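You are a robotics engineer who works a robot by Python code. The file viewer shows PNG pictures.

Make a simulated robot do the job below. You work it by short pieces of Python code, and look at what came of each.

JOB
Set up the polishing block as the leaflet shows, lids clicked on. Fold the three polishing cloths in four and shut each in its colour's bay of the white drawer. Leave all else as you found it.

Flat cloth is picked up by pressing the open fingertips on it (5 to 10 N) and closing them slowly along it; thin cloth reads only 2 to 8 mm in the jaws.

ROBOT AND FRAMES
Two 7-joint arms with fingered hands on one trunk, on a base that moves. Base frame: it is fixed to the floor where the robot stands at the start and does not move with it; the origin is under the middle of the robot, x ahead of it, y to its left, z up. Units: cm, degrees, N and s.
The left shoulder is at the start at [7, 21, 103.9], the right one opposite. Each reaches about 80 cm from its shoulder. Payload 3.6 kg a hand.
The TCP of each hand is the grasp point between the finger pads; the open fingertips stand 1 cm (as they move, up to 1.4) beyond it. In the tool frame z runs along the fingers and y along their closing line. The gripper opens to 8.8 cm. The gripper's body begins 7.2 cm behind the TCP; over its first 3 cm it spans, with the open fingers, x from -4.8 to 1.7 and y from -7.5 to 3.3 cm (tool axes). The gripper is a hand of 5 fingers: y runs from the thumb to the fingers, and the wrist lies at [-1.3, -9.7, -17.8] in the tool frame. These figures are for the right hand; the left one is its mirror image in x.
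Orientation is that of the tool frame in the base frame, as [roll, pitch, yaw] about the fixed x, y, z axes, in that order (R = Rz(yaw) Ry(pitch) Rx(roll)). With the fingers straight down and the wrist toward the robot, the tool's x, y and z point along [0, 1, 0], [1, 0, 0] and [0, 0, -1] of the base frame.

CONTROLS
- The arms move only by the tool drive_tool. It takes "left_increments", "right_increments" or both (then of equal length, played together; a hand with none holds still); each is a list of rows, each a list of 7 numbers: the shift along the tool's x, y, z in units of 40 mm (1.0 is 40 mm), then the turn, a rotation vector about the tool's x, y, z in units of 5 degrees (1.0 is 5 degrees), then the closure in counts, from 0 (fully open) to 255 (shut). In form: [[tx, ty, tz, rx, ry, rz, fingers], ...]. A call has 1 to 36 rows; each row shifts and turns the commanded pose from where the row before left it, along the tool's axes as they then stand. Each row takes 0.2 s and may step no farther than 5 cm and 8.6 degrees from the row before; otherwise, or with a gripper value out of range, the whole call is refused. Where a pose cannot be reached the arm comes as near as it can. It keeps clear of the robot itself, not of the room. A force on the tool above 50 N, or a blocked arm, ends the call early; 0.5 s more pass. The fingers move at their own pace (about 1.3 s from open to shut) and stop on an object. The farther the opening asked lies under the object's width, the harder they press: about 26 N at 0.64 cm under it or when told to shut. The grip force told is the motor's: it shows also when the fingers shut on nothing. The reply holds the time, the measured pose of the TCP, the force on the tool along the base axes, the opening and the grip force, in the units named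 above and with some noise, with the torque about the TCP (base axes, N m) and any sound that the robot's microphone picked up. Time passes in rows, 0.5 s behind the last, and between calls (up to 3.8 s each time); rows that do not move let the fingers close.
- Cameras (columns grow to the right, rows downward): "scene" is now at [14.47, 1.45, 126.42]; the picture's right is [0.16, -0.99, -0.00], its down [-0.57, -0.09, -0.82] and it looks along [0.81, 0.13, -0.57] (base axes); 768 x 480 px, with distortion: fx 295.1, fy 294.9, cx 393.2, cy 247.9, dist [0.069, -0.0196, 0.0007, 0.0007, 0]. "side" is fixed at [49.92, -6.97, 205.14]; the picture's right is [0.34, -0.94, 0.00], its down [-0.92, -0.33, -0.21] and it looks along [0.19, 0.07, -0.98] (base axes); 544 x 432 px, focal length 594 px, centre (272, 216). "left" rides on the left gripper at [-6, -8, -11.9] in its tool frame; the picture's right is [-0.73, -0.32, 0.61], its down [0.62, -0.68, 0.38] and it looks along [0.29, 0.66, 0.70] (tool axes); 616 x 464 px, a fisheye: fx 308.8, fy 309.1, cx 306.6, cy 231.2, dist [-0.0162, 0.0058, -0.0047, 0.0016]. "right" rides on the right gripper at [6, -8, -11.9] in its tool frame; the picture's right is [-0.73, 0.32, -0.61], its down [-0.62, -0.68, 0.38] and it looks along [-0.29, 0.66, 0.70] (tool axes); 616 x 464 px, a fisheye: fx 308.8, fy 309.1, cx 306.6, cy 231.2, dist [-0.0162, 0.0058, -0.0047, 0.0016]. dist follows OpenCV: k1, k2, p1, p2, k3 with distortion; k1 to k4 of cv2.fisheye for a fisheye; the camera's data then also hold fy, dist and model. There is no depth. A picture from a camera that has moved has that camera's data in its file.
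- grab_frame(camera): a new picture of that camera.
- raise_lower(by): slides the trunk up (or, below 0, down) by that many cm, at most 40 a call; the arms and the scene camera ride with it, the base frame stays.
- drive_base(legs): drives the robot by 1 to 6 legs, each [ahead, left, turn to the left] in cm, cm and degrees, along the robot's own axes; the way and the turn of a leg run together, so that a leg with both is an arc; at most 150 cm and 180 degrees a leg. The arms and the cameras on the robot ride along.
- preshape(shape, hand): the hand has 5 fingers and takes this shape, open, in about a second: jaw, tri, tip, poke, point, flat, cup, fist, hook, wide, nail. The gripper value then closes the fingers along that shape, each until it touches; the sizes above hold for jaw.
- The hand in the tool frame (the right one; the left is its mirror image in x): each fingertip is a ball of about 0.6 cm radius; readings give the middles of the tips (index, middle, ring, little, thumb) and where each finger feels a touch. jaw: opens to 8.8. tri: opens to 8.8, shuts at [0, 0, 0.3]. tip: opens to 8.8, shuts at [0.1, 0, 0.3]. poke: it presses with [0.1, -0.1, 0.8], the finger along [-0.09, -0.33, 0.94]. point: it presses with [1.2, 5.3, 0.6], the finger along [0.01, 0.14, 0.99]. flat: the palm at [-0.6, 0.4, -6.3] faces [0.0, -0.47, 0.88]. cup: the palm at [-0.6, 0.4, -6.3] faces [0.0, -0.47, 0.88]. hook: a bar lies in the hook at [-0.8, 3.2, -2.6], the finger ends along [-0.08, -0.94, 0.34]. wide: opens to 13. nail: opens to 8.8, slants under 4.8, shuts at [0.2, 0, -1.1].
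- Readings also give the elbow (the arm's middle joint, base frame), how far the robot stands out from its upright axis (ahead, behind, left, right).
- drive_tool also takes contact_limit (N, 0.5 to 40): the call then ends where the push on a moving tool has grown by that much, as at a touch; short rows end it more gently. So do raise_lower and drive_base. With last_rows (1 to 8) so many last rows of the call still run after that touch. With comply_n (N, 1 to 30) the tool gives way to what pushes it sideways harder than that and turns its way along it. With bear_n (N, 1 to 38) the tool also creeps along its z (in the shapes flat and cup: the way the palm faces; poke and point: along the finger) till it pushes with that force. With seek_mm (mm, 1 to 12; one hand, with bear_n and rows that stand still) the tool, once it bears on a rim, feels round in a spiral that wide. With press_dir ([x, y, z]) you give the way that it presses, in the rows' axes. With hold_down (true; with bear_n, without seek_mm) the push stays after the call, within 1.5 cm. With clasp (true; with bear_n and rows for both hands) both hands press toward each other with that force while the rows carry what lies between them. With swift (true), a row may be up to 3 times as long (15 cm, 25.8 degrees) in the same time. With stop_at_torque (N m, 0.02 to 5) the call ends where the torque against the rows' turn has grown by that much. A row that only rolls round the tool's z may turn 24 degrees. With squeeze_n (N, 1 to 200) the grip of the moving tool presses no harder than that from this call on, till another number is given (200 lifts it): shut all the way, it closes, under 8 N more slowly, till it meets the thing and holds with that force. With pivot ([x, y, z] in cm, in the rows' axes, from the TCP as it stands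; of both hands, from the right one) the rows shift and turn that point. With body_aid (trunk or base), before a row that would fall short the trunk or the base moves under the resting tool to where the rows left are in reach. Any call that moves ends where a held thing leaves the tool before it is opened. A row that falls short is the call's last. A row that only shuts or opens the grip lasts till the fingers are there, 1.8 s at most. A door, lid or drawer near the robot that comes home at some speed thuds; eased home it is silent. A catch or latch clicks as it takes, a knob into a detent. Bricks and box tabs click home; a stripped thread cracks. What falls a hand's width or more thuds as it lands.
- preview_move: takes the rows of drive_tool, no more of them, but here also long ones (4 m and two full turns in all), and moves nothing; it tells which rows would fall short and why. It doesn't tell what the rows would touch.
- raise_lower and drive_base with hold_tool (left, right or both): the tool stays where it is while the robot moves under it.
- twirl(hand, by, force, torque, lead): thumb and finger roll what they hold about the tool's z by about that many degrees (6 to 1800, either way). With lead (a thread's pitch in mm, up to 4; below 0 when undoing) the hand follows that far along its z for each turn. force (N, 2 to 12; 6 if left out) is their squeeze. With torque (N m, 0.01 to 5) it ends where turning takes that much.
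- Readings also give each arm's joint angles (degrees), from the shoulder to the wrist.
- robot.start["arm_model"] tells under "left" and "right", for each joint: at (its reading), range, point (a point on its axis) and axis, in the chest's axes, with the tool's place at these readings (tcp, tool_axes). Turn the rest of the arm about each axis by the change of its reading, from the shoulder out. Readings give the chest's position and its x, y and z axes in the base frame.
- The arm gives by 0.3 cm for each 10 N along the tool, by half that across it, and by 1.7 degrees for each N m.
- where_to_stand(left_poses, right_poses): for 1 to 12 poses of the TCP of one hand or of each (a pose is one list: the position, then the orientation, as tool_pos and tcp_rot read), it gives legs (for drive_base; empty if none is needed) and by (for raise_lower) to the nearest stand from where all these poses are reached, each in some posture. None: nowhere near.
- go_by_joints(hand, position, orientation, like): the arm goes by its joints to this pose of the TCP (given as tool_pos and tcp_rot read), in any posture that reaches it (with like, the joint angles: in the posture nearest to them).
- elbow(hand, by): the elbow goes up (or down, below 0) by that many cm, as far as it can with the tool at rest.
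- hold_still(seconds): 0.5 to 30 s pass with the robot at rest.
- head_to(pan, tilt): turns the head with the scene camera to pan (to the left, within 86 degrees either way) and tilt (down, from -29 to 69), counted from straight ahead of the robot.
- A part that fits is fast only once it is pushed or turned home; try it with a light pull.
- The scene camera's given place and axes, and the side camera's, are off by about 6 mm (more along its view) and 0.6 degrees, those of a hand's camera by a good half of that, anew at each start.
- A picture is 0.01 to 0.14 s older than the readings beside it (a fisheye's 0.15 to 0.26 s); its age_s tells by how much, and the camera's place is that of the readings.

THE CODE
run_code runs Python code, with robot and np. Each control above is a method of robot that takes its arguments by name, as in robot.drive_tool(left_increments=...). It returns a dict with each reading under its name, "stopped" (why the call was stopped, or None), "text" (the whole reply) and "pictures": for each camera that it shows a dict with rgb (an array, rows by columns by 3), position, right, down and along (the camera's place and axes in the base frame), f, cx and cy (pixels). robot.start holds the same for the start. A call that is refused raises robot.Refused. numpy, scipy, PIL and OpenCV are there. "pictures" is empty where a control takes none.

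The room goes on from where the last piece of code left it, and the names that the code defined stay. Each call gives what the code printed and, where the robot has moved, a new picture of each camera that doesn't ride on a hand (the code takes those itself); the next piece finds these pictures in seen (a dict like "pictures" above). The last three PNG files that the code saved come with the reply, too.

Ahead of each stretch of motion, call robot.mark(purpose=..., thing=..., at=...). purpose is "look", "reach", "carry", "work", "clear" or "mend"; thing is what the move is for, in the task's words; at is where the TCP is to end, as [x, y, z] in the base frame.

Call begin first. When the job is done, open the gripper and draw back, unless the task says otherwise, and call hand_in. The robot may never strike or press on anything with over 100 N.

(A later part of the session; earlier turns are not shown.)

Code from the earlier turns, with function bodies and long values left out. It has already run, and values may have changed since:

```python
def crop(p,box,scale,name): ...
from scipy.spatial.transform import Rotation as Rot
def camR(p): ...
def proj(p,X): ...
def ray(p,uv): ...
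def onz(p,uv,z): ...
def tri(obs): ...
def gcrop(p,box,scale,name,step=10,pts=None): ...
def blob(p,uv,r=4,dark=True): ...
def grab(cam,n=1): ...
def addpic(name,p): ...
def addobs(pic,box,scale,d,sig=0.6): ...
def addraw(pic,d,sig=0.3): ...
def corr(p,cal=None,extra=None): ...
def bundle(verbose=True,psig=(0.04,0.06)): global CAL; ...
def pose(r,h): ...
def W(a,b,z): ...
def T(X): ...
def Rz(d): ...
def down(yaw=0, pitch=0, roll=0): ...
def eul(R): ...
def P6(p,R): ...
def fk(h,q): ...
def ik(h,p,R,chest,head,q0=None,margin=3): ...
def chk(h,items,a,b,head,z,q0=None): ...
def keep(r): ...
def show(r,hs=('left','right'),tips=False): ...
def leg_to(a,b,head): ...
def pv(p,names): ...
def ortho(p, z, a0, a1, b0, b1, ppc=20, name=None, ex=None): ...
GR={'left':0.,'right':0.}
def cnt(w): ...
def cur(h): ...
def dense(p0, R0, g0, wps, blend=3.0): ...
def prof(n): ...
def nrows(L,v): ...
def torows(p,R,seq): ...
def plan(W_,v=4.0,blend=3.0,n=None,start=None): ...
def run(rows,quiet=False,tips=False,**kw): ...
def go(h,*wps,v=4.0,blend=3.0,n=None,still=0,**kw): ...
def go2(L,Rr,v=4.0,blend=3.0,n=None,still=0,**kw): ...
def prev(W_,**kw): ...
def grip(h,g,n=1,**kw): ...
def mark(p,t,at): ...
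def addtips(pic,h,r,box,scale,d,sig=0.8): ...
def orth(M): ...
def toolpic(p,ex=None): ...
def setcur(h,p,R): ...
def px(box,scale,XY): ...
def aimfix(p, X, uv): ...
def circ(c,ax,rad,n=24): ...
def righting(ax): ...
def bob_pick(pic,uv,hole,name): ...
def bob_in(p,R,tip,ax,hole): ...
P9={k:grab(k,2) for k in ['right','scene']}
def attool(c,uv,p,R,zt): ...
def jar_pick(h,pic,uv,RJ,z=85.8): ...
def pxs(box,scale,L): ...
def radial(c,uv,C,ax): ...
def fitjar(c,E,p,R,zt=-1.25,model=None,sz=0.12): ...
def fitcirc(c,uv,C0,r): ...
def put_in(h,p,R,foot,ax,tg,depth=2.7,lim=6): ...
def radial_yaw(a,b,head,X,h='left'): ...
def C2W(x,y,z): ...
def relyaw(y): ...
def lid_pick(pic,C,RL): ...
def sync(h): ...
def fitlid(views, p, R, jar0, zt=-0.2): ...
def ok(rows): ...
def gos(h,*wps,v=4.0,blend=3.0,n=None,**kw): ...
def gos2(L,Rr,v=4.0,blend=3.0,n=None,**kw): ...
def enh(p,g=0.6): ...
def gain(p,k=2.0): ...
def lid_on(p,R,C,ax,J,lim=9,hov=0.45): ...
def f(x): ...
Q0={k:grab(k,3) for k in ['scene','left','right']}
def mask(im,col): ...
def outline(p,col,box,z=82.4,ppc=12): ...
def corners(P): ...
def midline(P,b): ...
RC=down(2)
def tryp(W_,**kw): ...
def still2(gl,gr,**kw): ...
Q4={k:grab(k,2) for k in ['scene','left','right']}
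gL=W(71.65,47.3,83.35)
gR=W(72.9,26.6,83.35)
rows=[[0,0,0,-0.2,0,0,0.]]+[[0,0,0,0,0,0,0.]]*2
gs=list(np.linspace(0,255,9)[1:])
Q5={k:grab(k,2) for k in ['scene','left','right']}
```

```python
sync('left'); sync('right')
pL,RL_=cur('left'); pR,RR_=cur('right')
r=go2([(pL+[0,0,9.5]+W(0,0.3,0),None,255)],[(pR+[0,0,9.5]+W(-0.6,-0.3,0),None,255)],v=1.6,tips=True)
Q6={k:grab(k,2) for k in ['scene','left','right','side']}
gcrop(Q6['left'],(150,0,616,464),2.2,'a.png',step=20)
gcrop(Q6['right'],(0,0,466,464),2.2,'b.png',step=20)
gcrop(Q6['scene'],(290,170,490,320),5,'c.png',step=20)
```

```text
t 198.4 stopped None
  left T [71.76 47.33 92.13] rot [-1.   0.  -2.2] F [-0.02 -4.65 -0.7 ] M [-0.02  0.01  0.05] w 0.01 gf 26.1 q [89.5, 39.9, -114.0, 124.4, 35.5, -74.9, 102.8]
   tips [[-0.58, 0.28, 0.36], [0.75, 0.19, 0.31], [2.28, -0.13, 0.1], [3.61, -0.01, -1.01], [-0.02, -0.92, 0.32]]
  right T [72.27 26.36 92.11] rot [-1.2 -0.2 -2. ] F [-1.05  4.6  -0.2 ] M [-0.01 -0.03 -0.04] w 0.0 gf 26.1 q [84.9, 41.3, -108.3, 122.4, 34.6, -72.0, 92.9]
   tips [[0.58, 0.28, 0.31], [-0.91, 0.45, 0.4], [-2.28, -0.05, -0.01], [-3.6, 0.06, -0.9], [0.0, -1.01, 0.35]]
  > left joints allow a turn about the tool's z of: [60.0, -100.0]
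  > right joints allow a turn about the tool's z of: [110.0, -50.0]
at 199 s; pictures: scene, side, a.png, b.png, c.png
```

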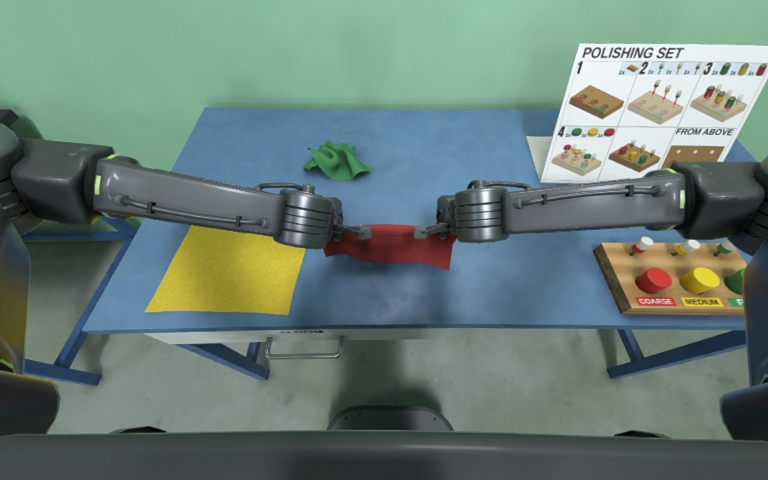

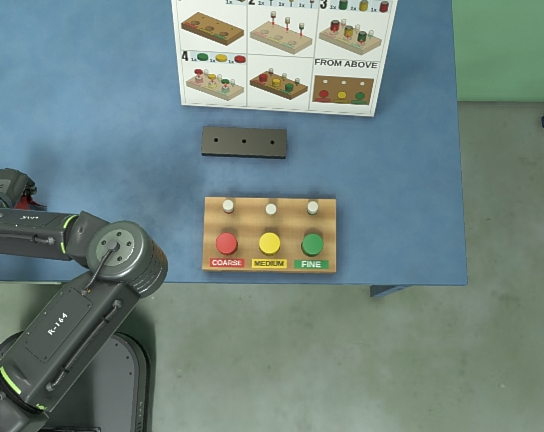

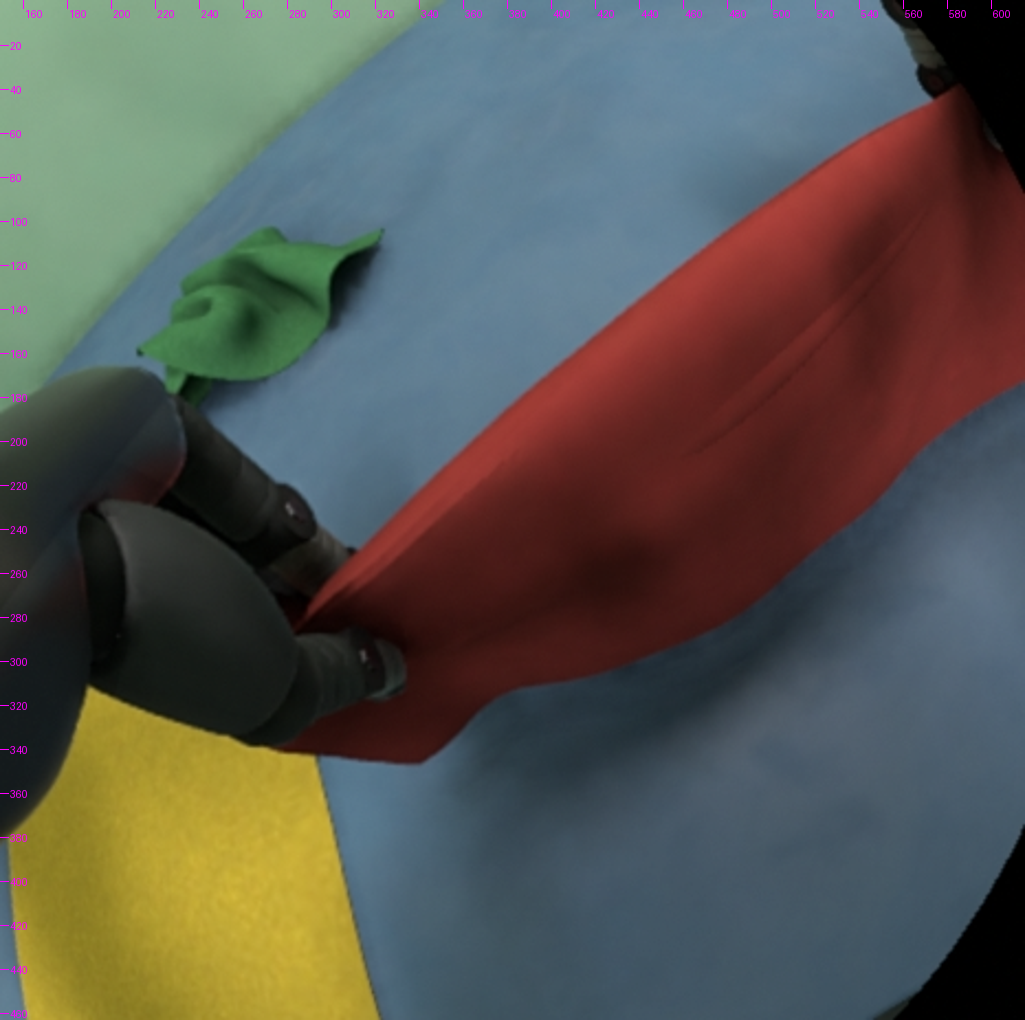

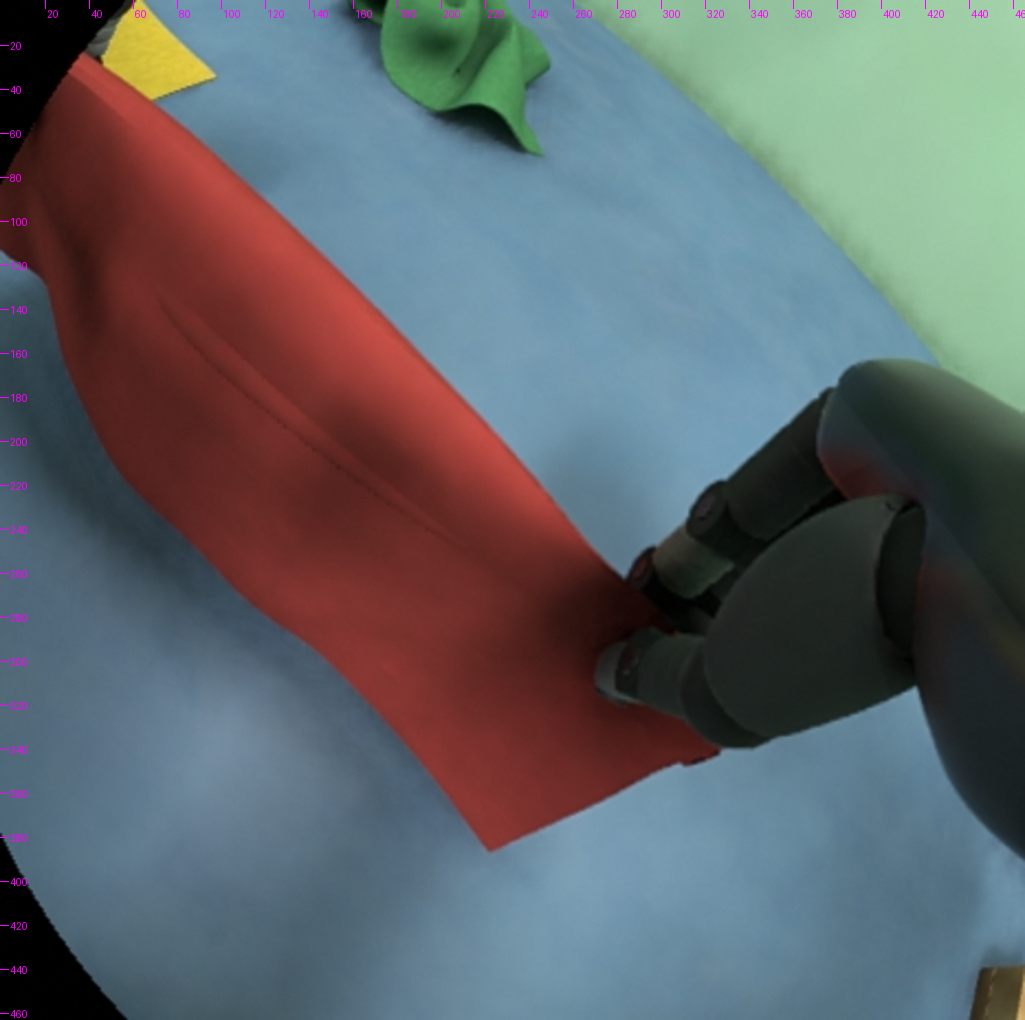

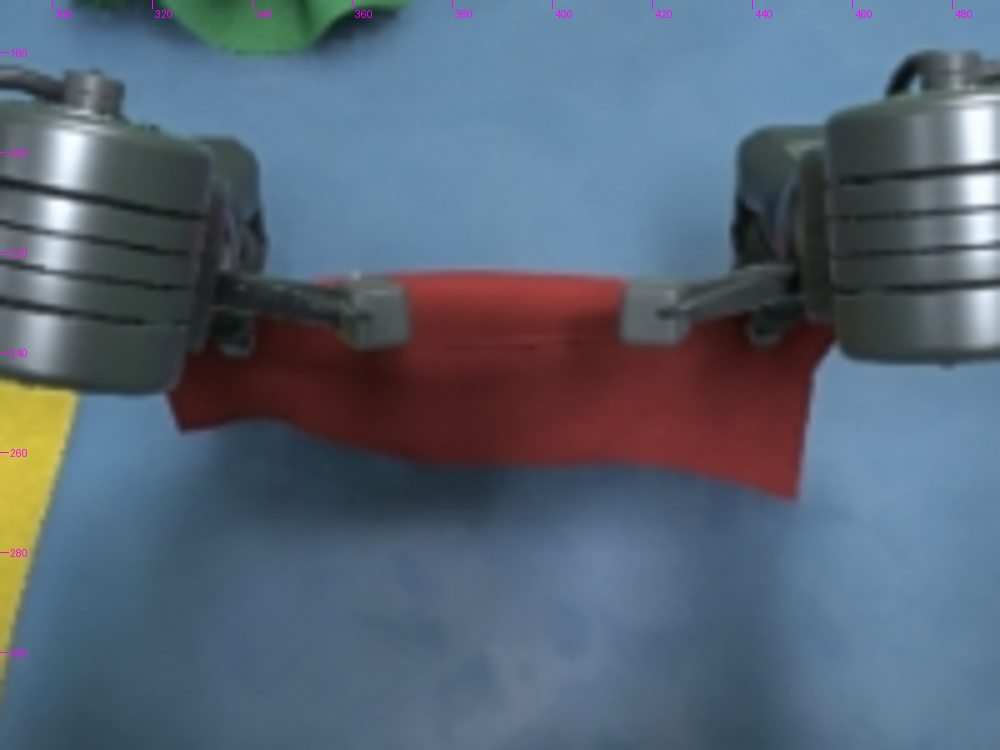

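```python
cs,cl,cr=[corr(Q6[k]) for k in ('scene','left','right')]
X,e=tri([(cr,px((0,0),2.2,(491,851))),(cs,px((290,170),5,(797,500)))]); print('NR',T(X),e)
X,e=tri([(cl,px((150,0),2.2,(418,764))),(cs,px((290,170),5,(181,432)))]); print('NL',T(X),e)
pL,RL_=cur('left'); pR,RR_=cur('right')
def lay(p,s,toe,pit,a0,a1):
    b=T(p)[1]-s*(-0.25); 
    return [(W(a0,b,92.3),down(2,5),None),(W(a0-3,b,89.8),down(2+s*toe/3,pit/3),None),(W(a1,b,84.0),down(2+s*toe,pit),None)]
for toe,pit,a0,a1 in [(0,25,78,66),(10,25,78,66),(10,35,78,66),(15,35,78,65),(10,40,80,67)]:
    L_=lay(pL,-1,toe,pit,a0,a1); R_=lay(pR,1,toe,pit,a0,a1)
    up=lambda w:[(w[-1][0]+W(-2.5,0,3),None,None),(w[-1][0]+W(-2.5,0,6),None,None)]
    print(toe,pit,a0,a1,tryp({'left':L_+up(L_),'right':R_+up(R_)},v=3,blend=2))
```

```text
NR [68.09 23.86 82.97] [array([0.1, 0. ]), array([-0.,  0.])]
NL [71.39 51.12 83.76] [array([0.2, 0.1]), array([-0. , -0.1])]
0 25 78 66 left hand would fall short: row 7, 8, 9 (row 7: joint 3, 6 at its end (1 is at the shoulder); short by 1.0 cm and 1.0 degrees; another posture of the 
10 25 78 66 every row is in reach
10 35 78 66 every row is in reach
15 35 78 65 every row is in reach
10 40 80 67 every row is in reach
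at 199 s; pictures: scene, side
```

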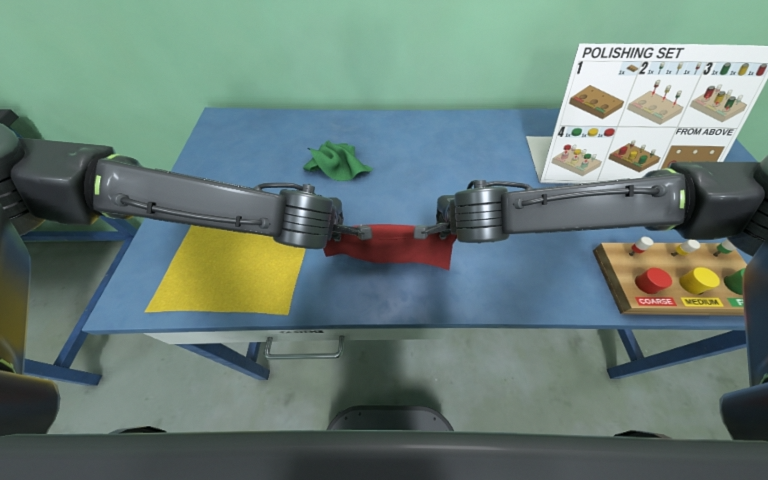

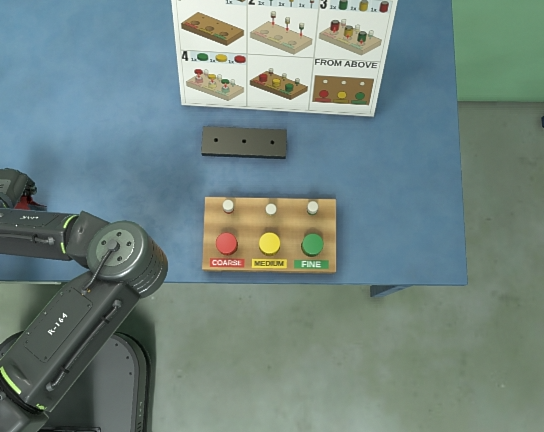

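```python
sync('left'); sync('right')
pL,RL_=cur('left'); pR,RR_=cur('right')
def lay(p,s):
    b=T(p)[1]+s*0.35; 
    return [(W(78.5,b,93.5),down(2+s*8,30),None),(W(75,b,90),down(2+s*9,33),None),(W(66,b,84.7),down(2+s*10,35),None)]
mark('work','red cloth',W(66,37,84.7))
r=gos2(lay(pL,-1),lay(pR,1),v=2.2,blend=2,tips=True)
Q7={k:grab(k,2) for k in ['scene','left','right']}
gcrop(Q7['left'],(150,0,616,464),2.2,'a.png',step=20)
gcrop(Q7['right'],(0,0,466,464),2.2,'b.png',step=20)
ortho(Q7['scene'],82.5,52,95,12,62,20,'c.png');
```

```text
t 203.1 stopped None
  left T [66.25 47.18 84.7 ] rot [-34.7  -2.3   7.8] F [-0.16 -0.16 -0.7 ] M [-0.03  0.    0.03] w 0.01 gf 26.0 q [44.1, 46.3, -105.7, 124.6, -40.4, -80.5, 104.3]
   tips [[-0.58, 0.28, 0.36], [0.75, 0.19, 0.31], [2.28, -0.13, 0.1], [3.61, -0.01, -1.01], [0.01, -0.8, 0.19]]
  right T [66.09 26.47 84.65] rot [-34.7   3.6 -11.6] F [-0.66  0.23 -0.1 ] M [ 0.01  0.04 -0.01] w 0.0 gf 26.0 q [44.7, 48.8, -105.2, 124.4, -41.9, -72.1, 104.1]
   tips [[0.58, 0.28, 0.31], [-0.96, 0.42, 0.56], [-2.28, -0.05, -0.01], [-3.6, 0.06, -0.9], [0.04, -0.88, 0.25]]
  > left joints allow a turn about the tool's z of: [100.0, -80.0]
  > right joints allow a turn about the tool's z of: [80.0, -100.0]
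at 203 s; pictures: scene, side, a.png, b.png, c.png
```

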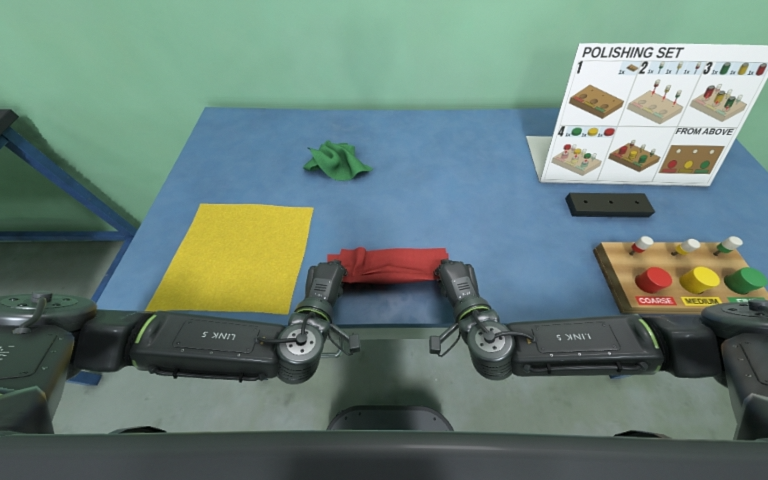

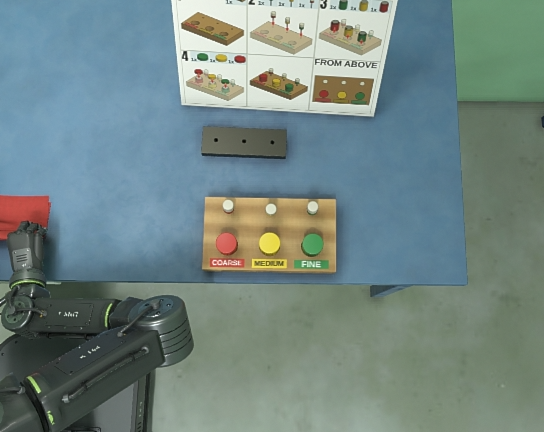

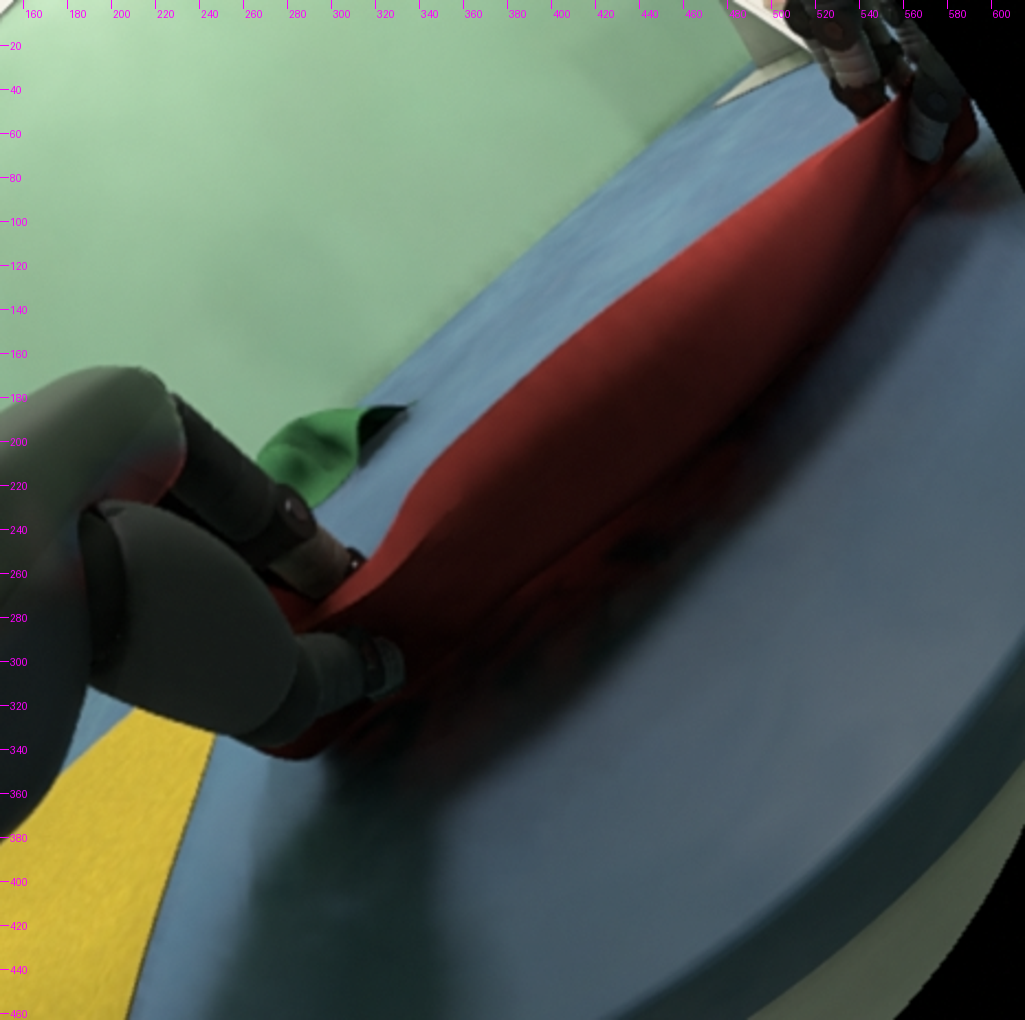

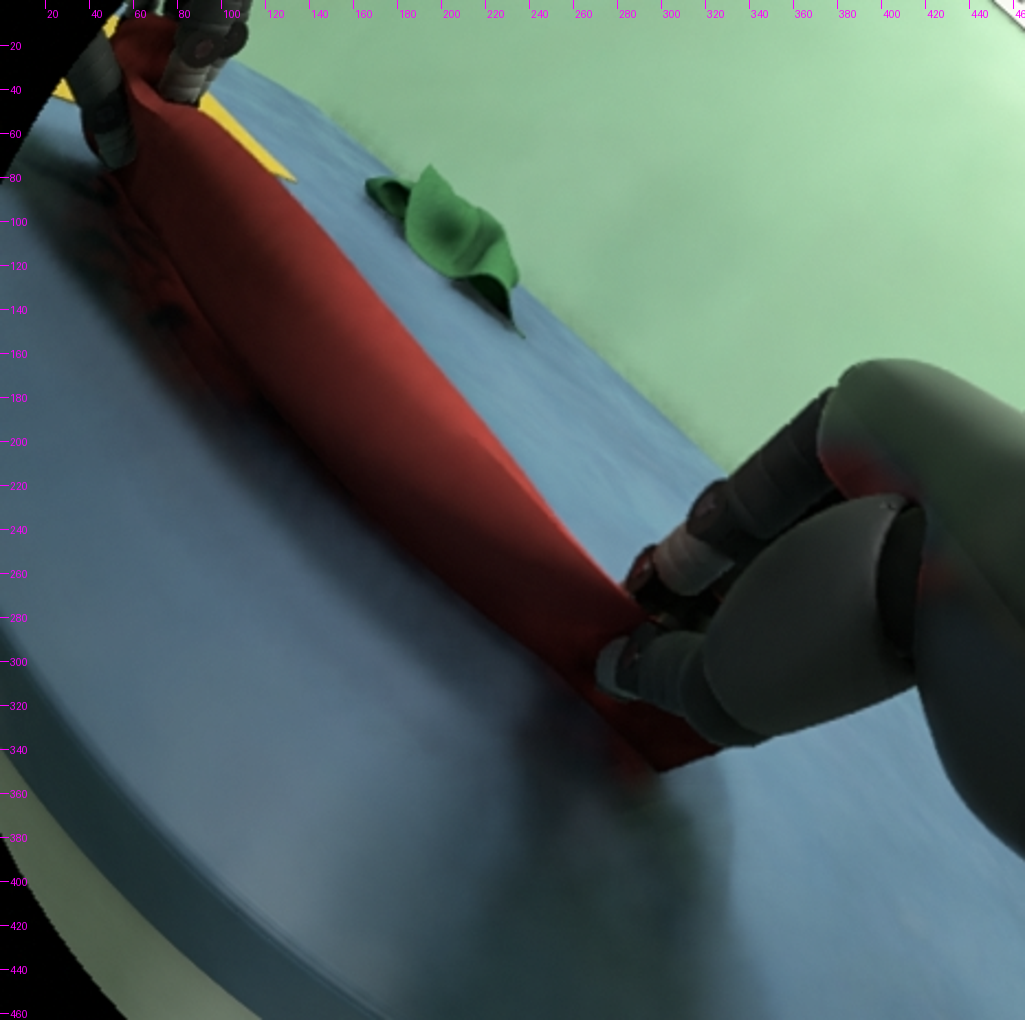

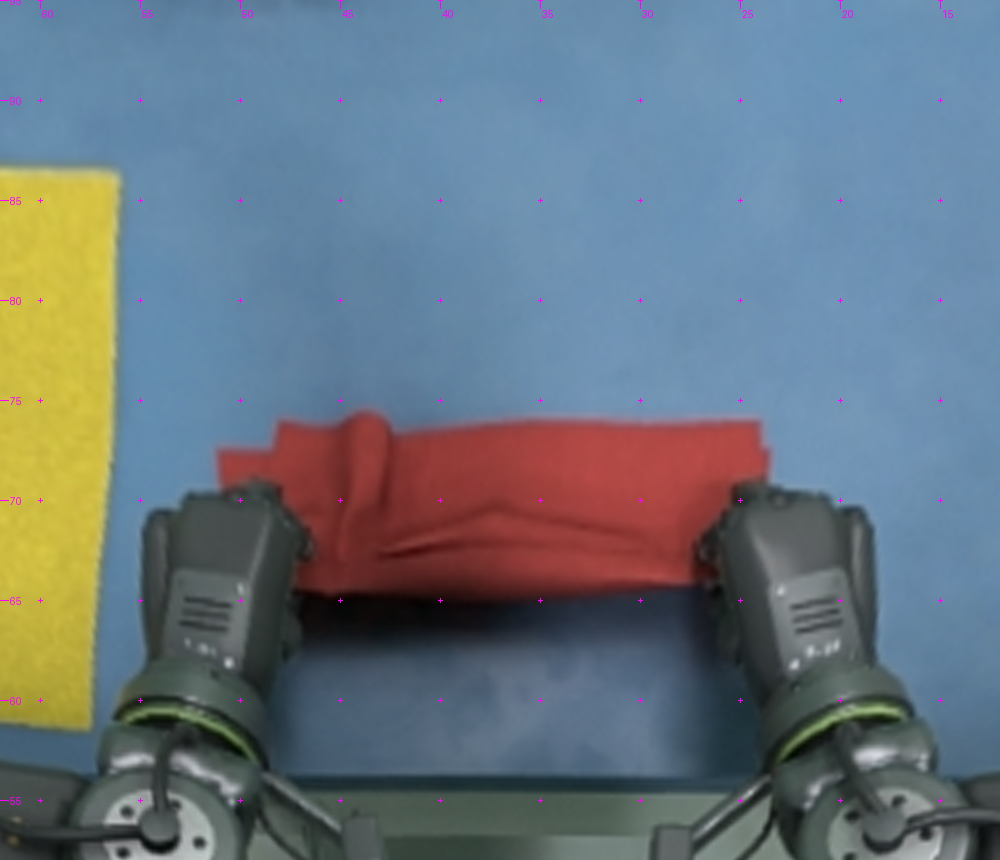

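```python
pL,RL_=cur('left'); pR,RR_=cur('right')
mark('clear','red cloth',W(63,37,92))
def rel(p,s): return [(p+W(0,0,0.3),None,cnt(2.5)),(p+W(-3,0,1.5),None,cnt(4)),(p+W(-3.5,-s*2,5),down(2+s*14,25),cnt(4)),(p+W(0,-s*7,9),down(2+s*18,10),cnt(6))]
rows=plan({'left':rel(pL,-1),'right':rel(pR,1)},2.0,1.5)
for h in rows: rows[h]=[[0,0,0,0,0,0,cnt(2.0)]]+rows[h]; rows[h][1][6]=cnt(2.4)
ok(rows); r=run(rows)
Q8={k:grab(k,2) for k in ['scene','left','right']}
gcrop(Q8['left'],(150,0,616,464),2.2,'a.png',step=20)
gcrop(Q8['right'],(0,0,466,464),2.2,'b.png',step=20)
ortho(Q8['scene'],82.5,52,85,17,57,28,'c.png');
```

```text
t 206.9 stopped None
  left T [66.22 54.08 93.59] rot [-9.9 -1.4 16.4] F [ 0.44 -0.26  0.4 ] M [-0.   -0.03  0.01] w 5.84 gf 0.2 q [52.5, 69.6, -80.5, 141.7, 17.7, -62.5, 70.8]
  right T [65.94 19.7  93.68] rot [-10.6   2.1 -19.8] F [ 0.73 -0.04 -0.1 ] M [-0.02  0.01  0.04] w 6.06 gf 0.0 q [63.5, 70.5, -91.6, 139.9, 19.2, -54.7, 69.2]
  > left joints allow a turn about the tool's z of: [260.0, -20.0]
  > right joints allow a turn about the tool's z of: [20.0, -40.0]
at 207 s; pictures: scene, side, a.png, b.png, c.png
```

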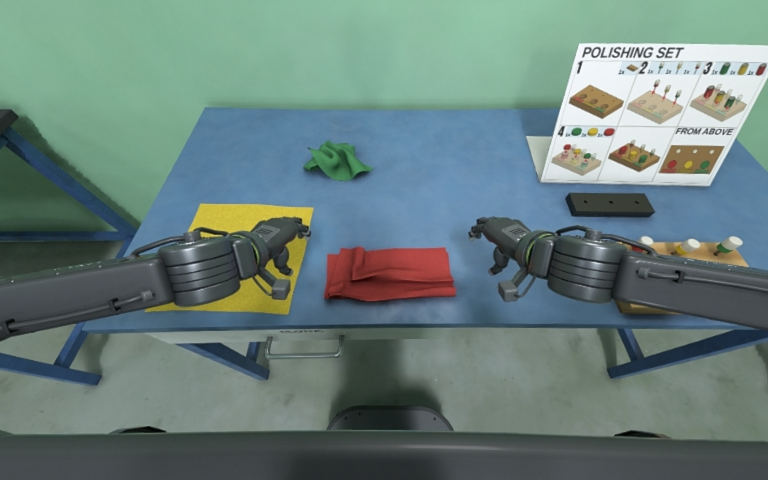

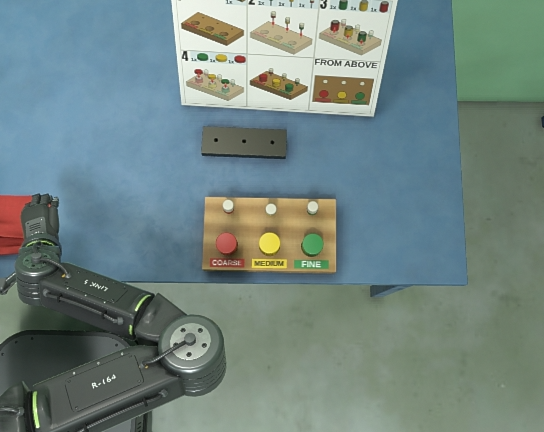

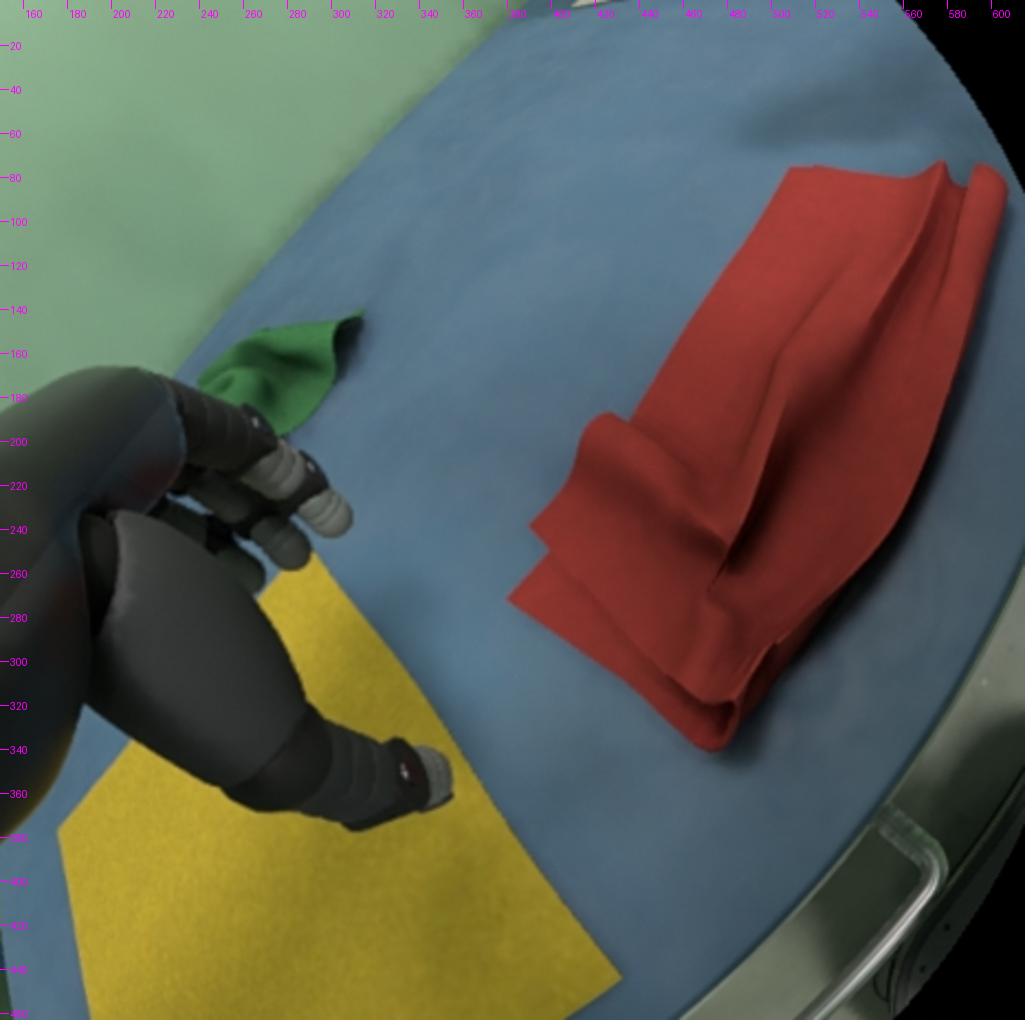

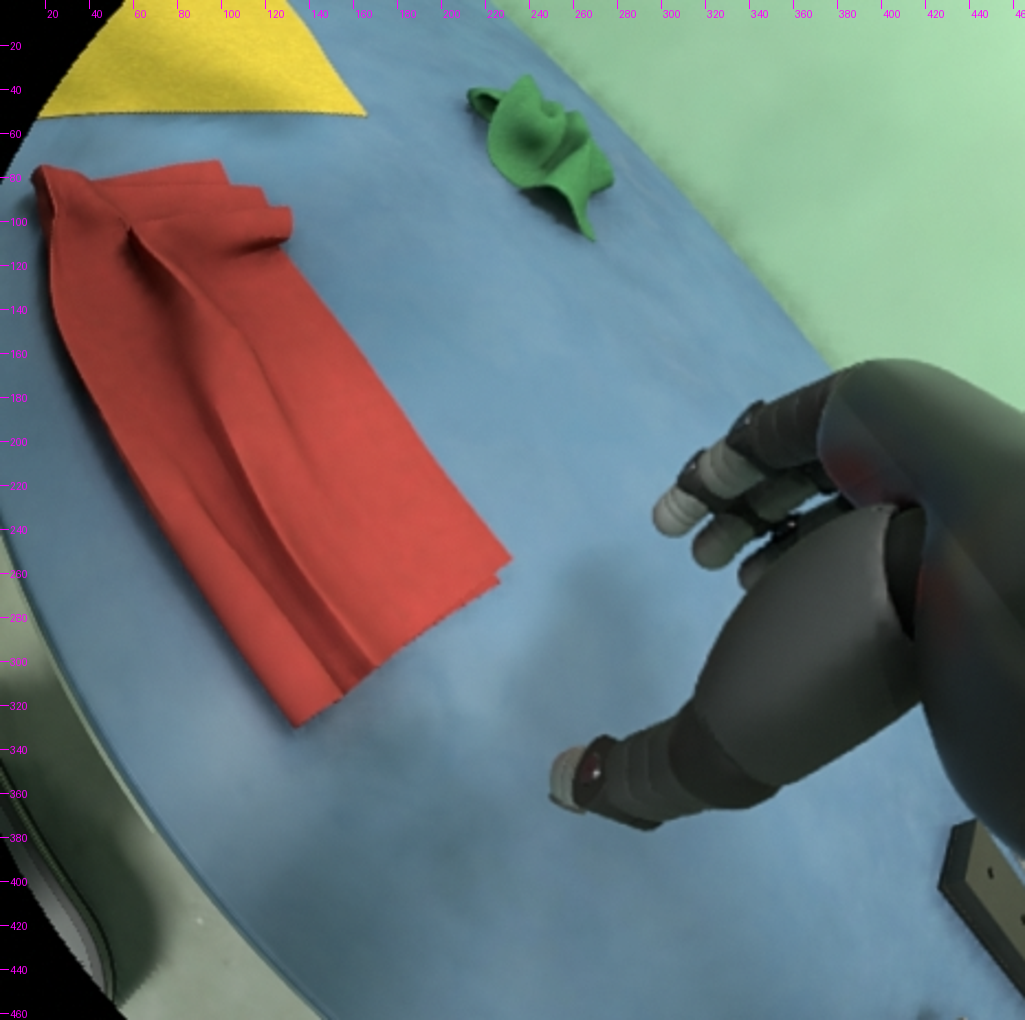

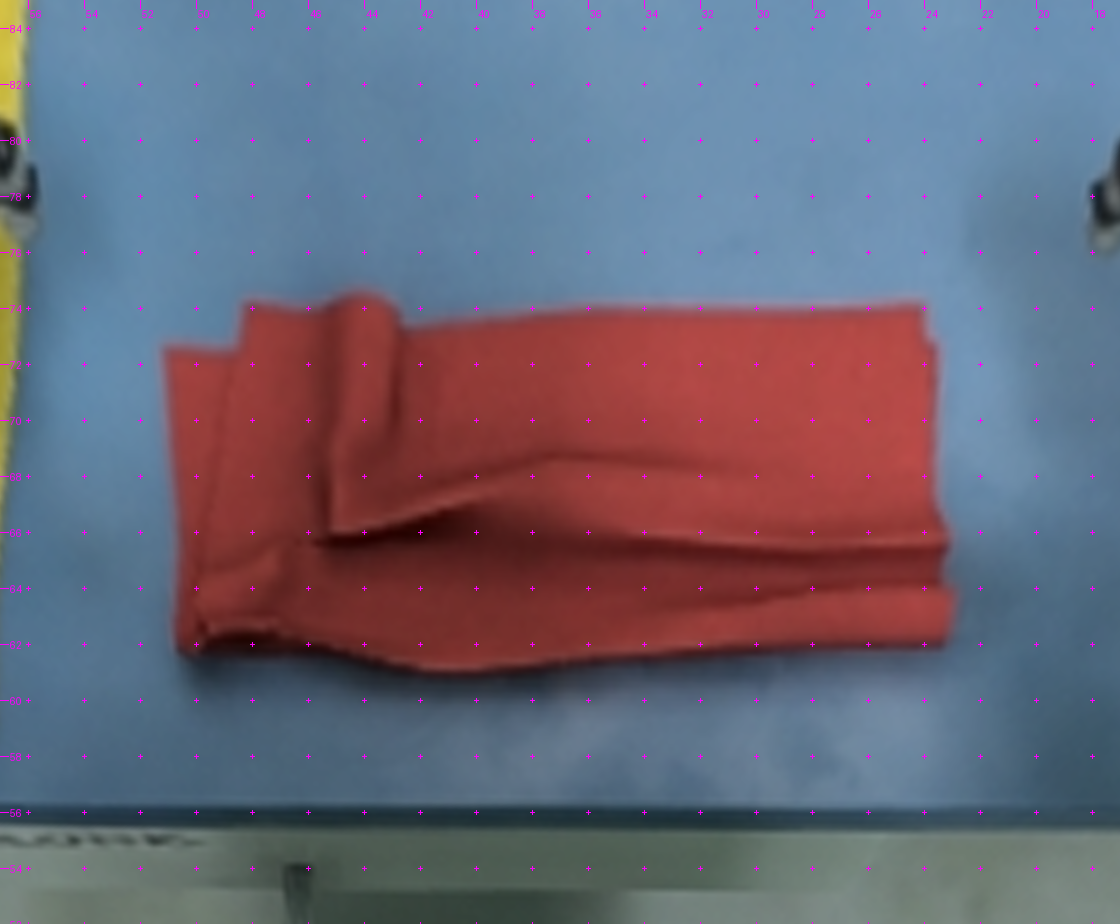

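```python
sync('left')
Rs=down(-12,0,0)@Rot.from_euler('y',7,degrees=True).as_matrix()
print('ring height vs index',(Rs@np.array([2.3,0.6,0]))[2],(Rs@np.array([-0.5,0.6,0.3]))[2])
s0=W(71.0,46.4,83.75)
mark('mend','red cloth',s0+W(-1,2.8,0))
r=gos('left',(s0+[0,0,3.5],Rs,cnt(0.8)),(s0,Rs,None),v=3,blend=2)
r=grip('left',cnt(0.8),4,bear_n=2)
```

```text
ring height vs index 0.28029948983183917 -0.3586985171949703
t 209.1 stopped None
  left T [70.76 46.44 83.93] rot [-0.8  7.1 12.1] F [ 0.22  0.03 -0.8 ] M [-0.04 -0.04 -0.01] w 0.66 gf 0.0 q [52.0, 39.8, -85.8, 116.3, 17.4, -76.9, 69.8]
  > left joints allow a turn about the tool's z of: [190.0, -10.0]
t 210.2 stopped None
  left T [70.87 46.49 83.59] rot [-0.8  7.1 12.1] F [ 0.26  0.44 -0.3 ] M [-0.   -0.01 -0.01] w 0.71 gf 0.0 q [51.7, 39.9, -85.8, 116.1, 17.1, -76.6, 69.9]
  > left_mean force: [0.15, 0.24, 0.0]
  > right_mean force: [-0.21, 0.05, 0.11]
  > left joints allow a turn about the tool's z of: [190.0, -10.0]
at 210 s; pictures: scene, side
```

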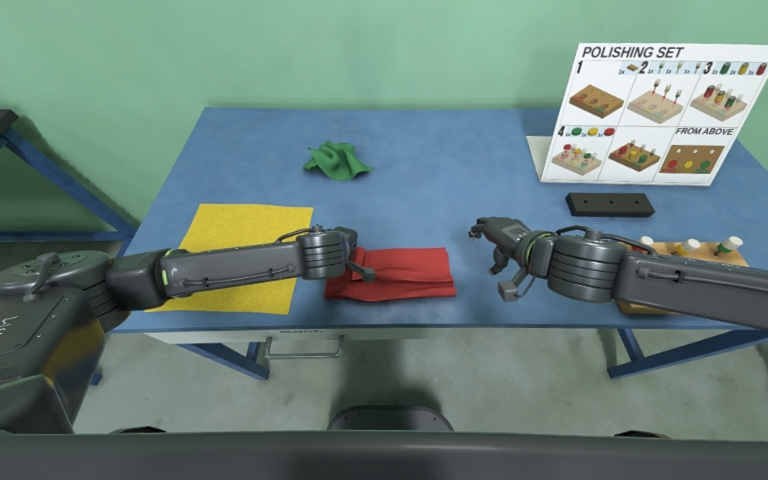

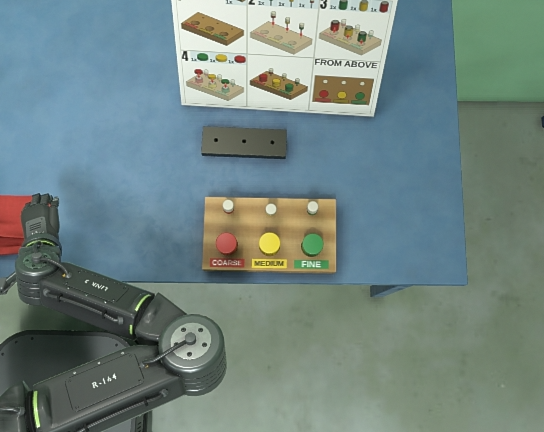

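```python
def touch(h,d=0.8,lim=1.5,step=0.15):
    p,R=cur(h); n=int(np.ceil(d/step))
    return run({h:torows(p,R,[(p-[0,0,d*(i+1)/n],R,GR[h]) for i in range(n)])},contact_limit=lim)
r=touch('left',0.75)
p,R=cur('left')
r=go('left',(p+W(-1.0,2.7,0),None,None),v=0.6,bear_n=2)
Q9={k:grab(k,2) for k in ['scene','left','right']}
gcrop(Q9['left'],(150,100,616,464),2.2,'a.png',step=20)
gcrop(Q9['right'],(0,0,300,350),3,'b.png',step=20)
ortho(Q9['scene'],82.5,52,85,17,57,28,'c.png');
```

```text
t 211.9 stopped stopped in row 5 (left hand): the force on the tool changed by as much as was asked; the commanded pose now lies on the row's line, as far along as the tool got
  left T [70.92 46.48 83.22] rot [-0.8  7.1 12.1] F [-0.25  0.19  0.7 ] M [0.   0.01 0.04] w 0.72 gf 0.0 q [51.2, 39.7, -85.8, 115.4, 16.6, -76.0, 69.9]
  > left joints allow a turn about the tool's z of: [190.0, -10.0]
  > stopped in row 5 (left hand): the force on the tool changed by as much as was asked; the commanded pose now lies on the row's line, as far along as the tool got
t 213.8 stopped None
  left T [69.89 49.23 83.36] rot [-0.9  7.1 12.1] F [ 0.12 -0.57  1.3 ] M [-0.01 -0.01 -0.01] w 0.71 gf 0.0 q [50.0, 45.0, -85.6, 118.8, 15.9, -74.1, 69.6]
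  > left joints allow a turn about the tool's z of: [220.0, -10.0]
at 214 s; pictures: scene, side, a.png, b.png, c.png
```

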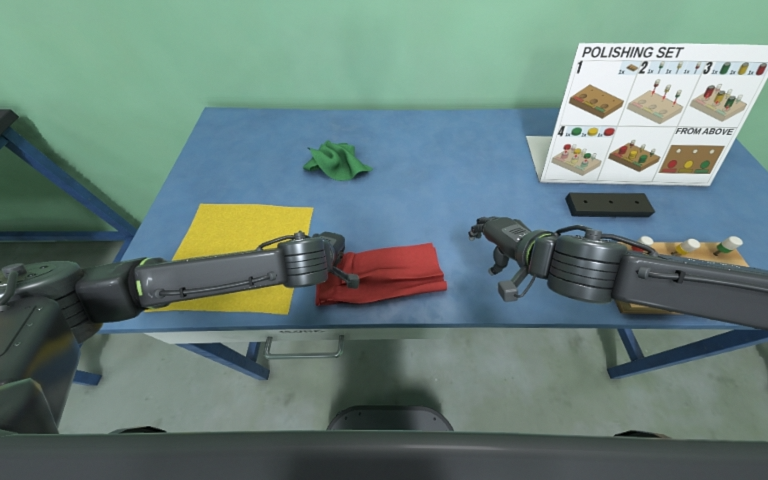

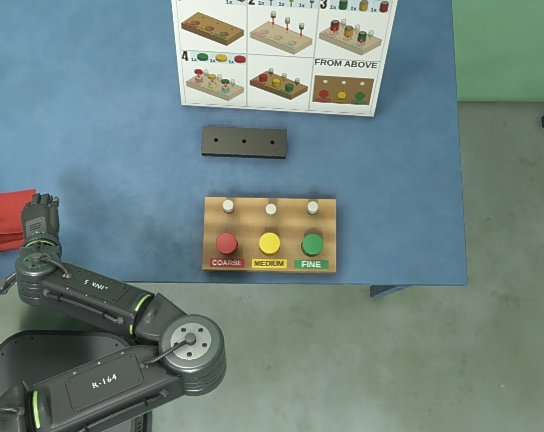

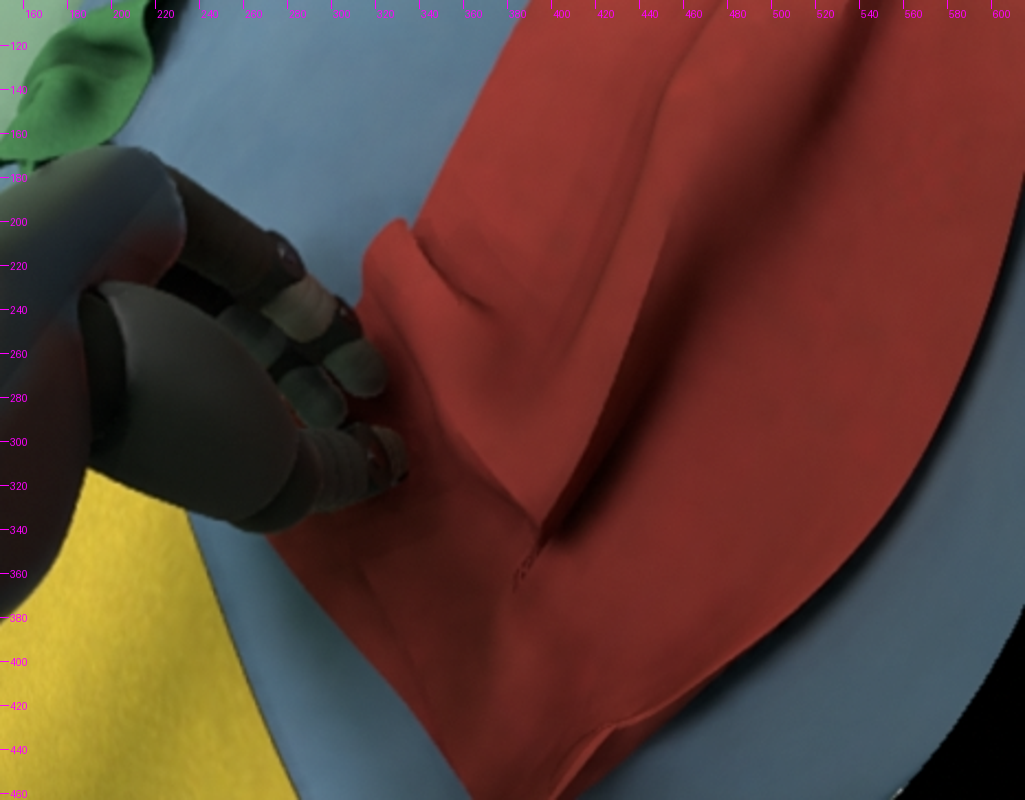

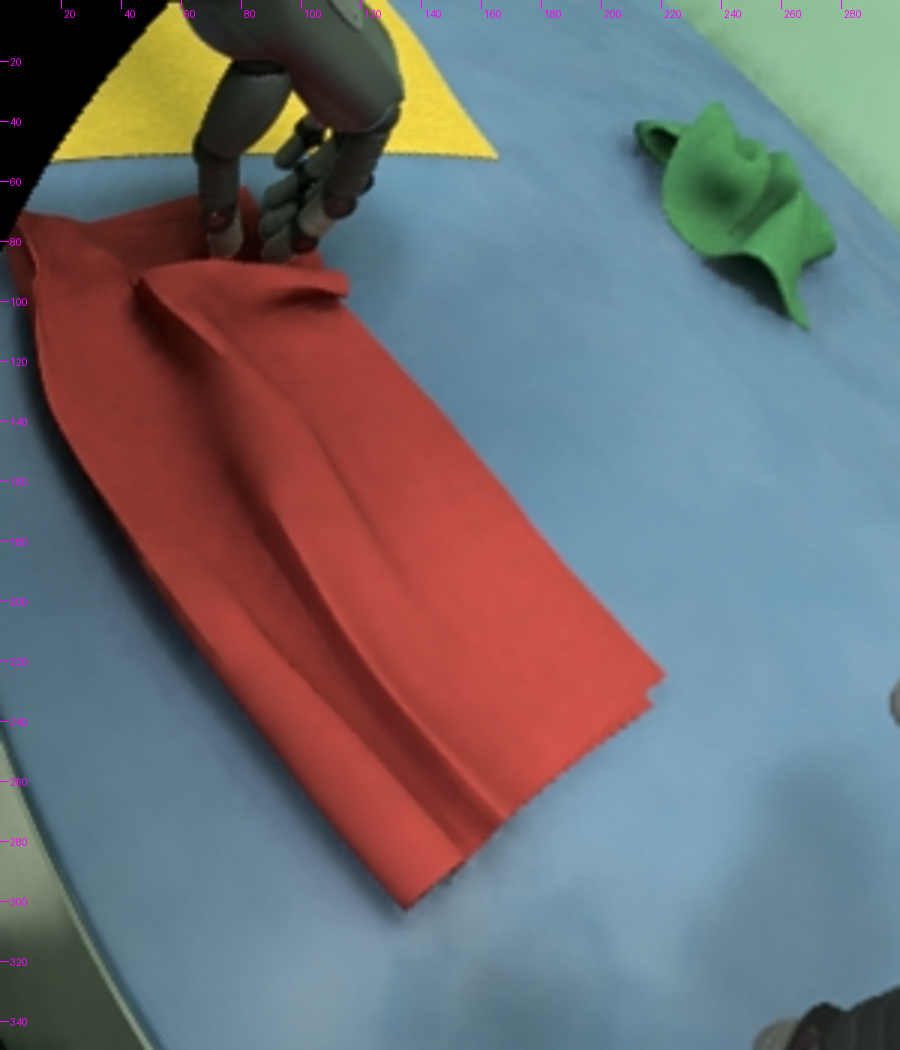

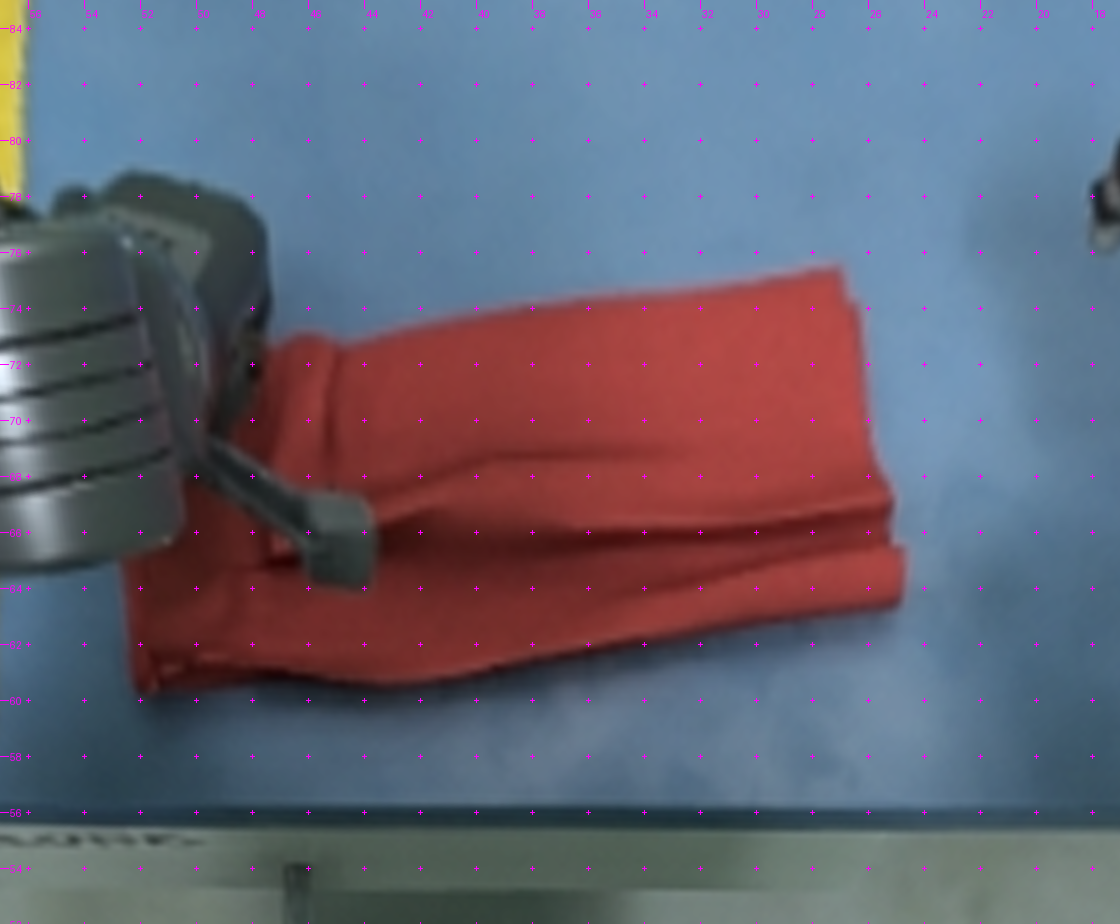

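```python
gcrop(P9['scene'],(0,190,120,290),8,'a.png',step=20)
gcrop(Q9['scene'],(0,90,160,260),6,'b.png',step=20)
gcrop(Q0['scene'],(280,125,400,195),10,'c.png',step=20)
```

```text
at 214 s; pictures: a.png, b.png, c.png
```

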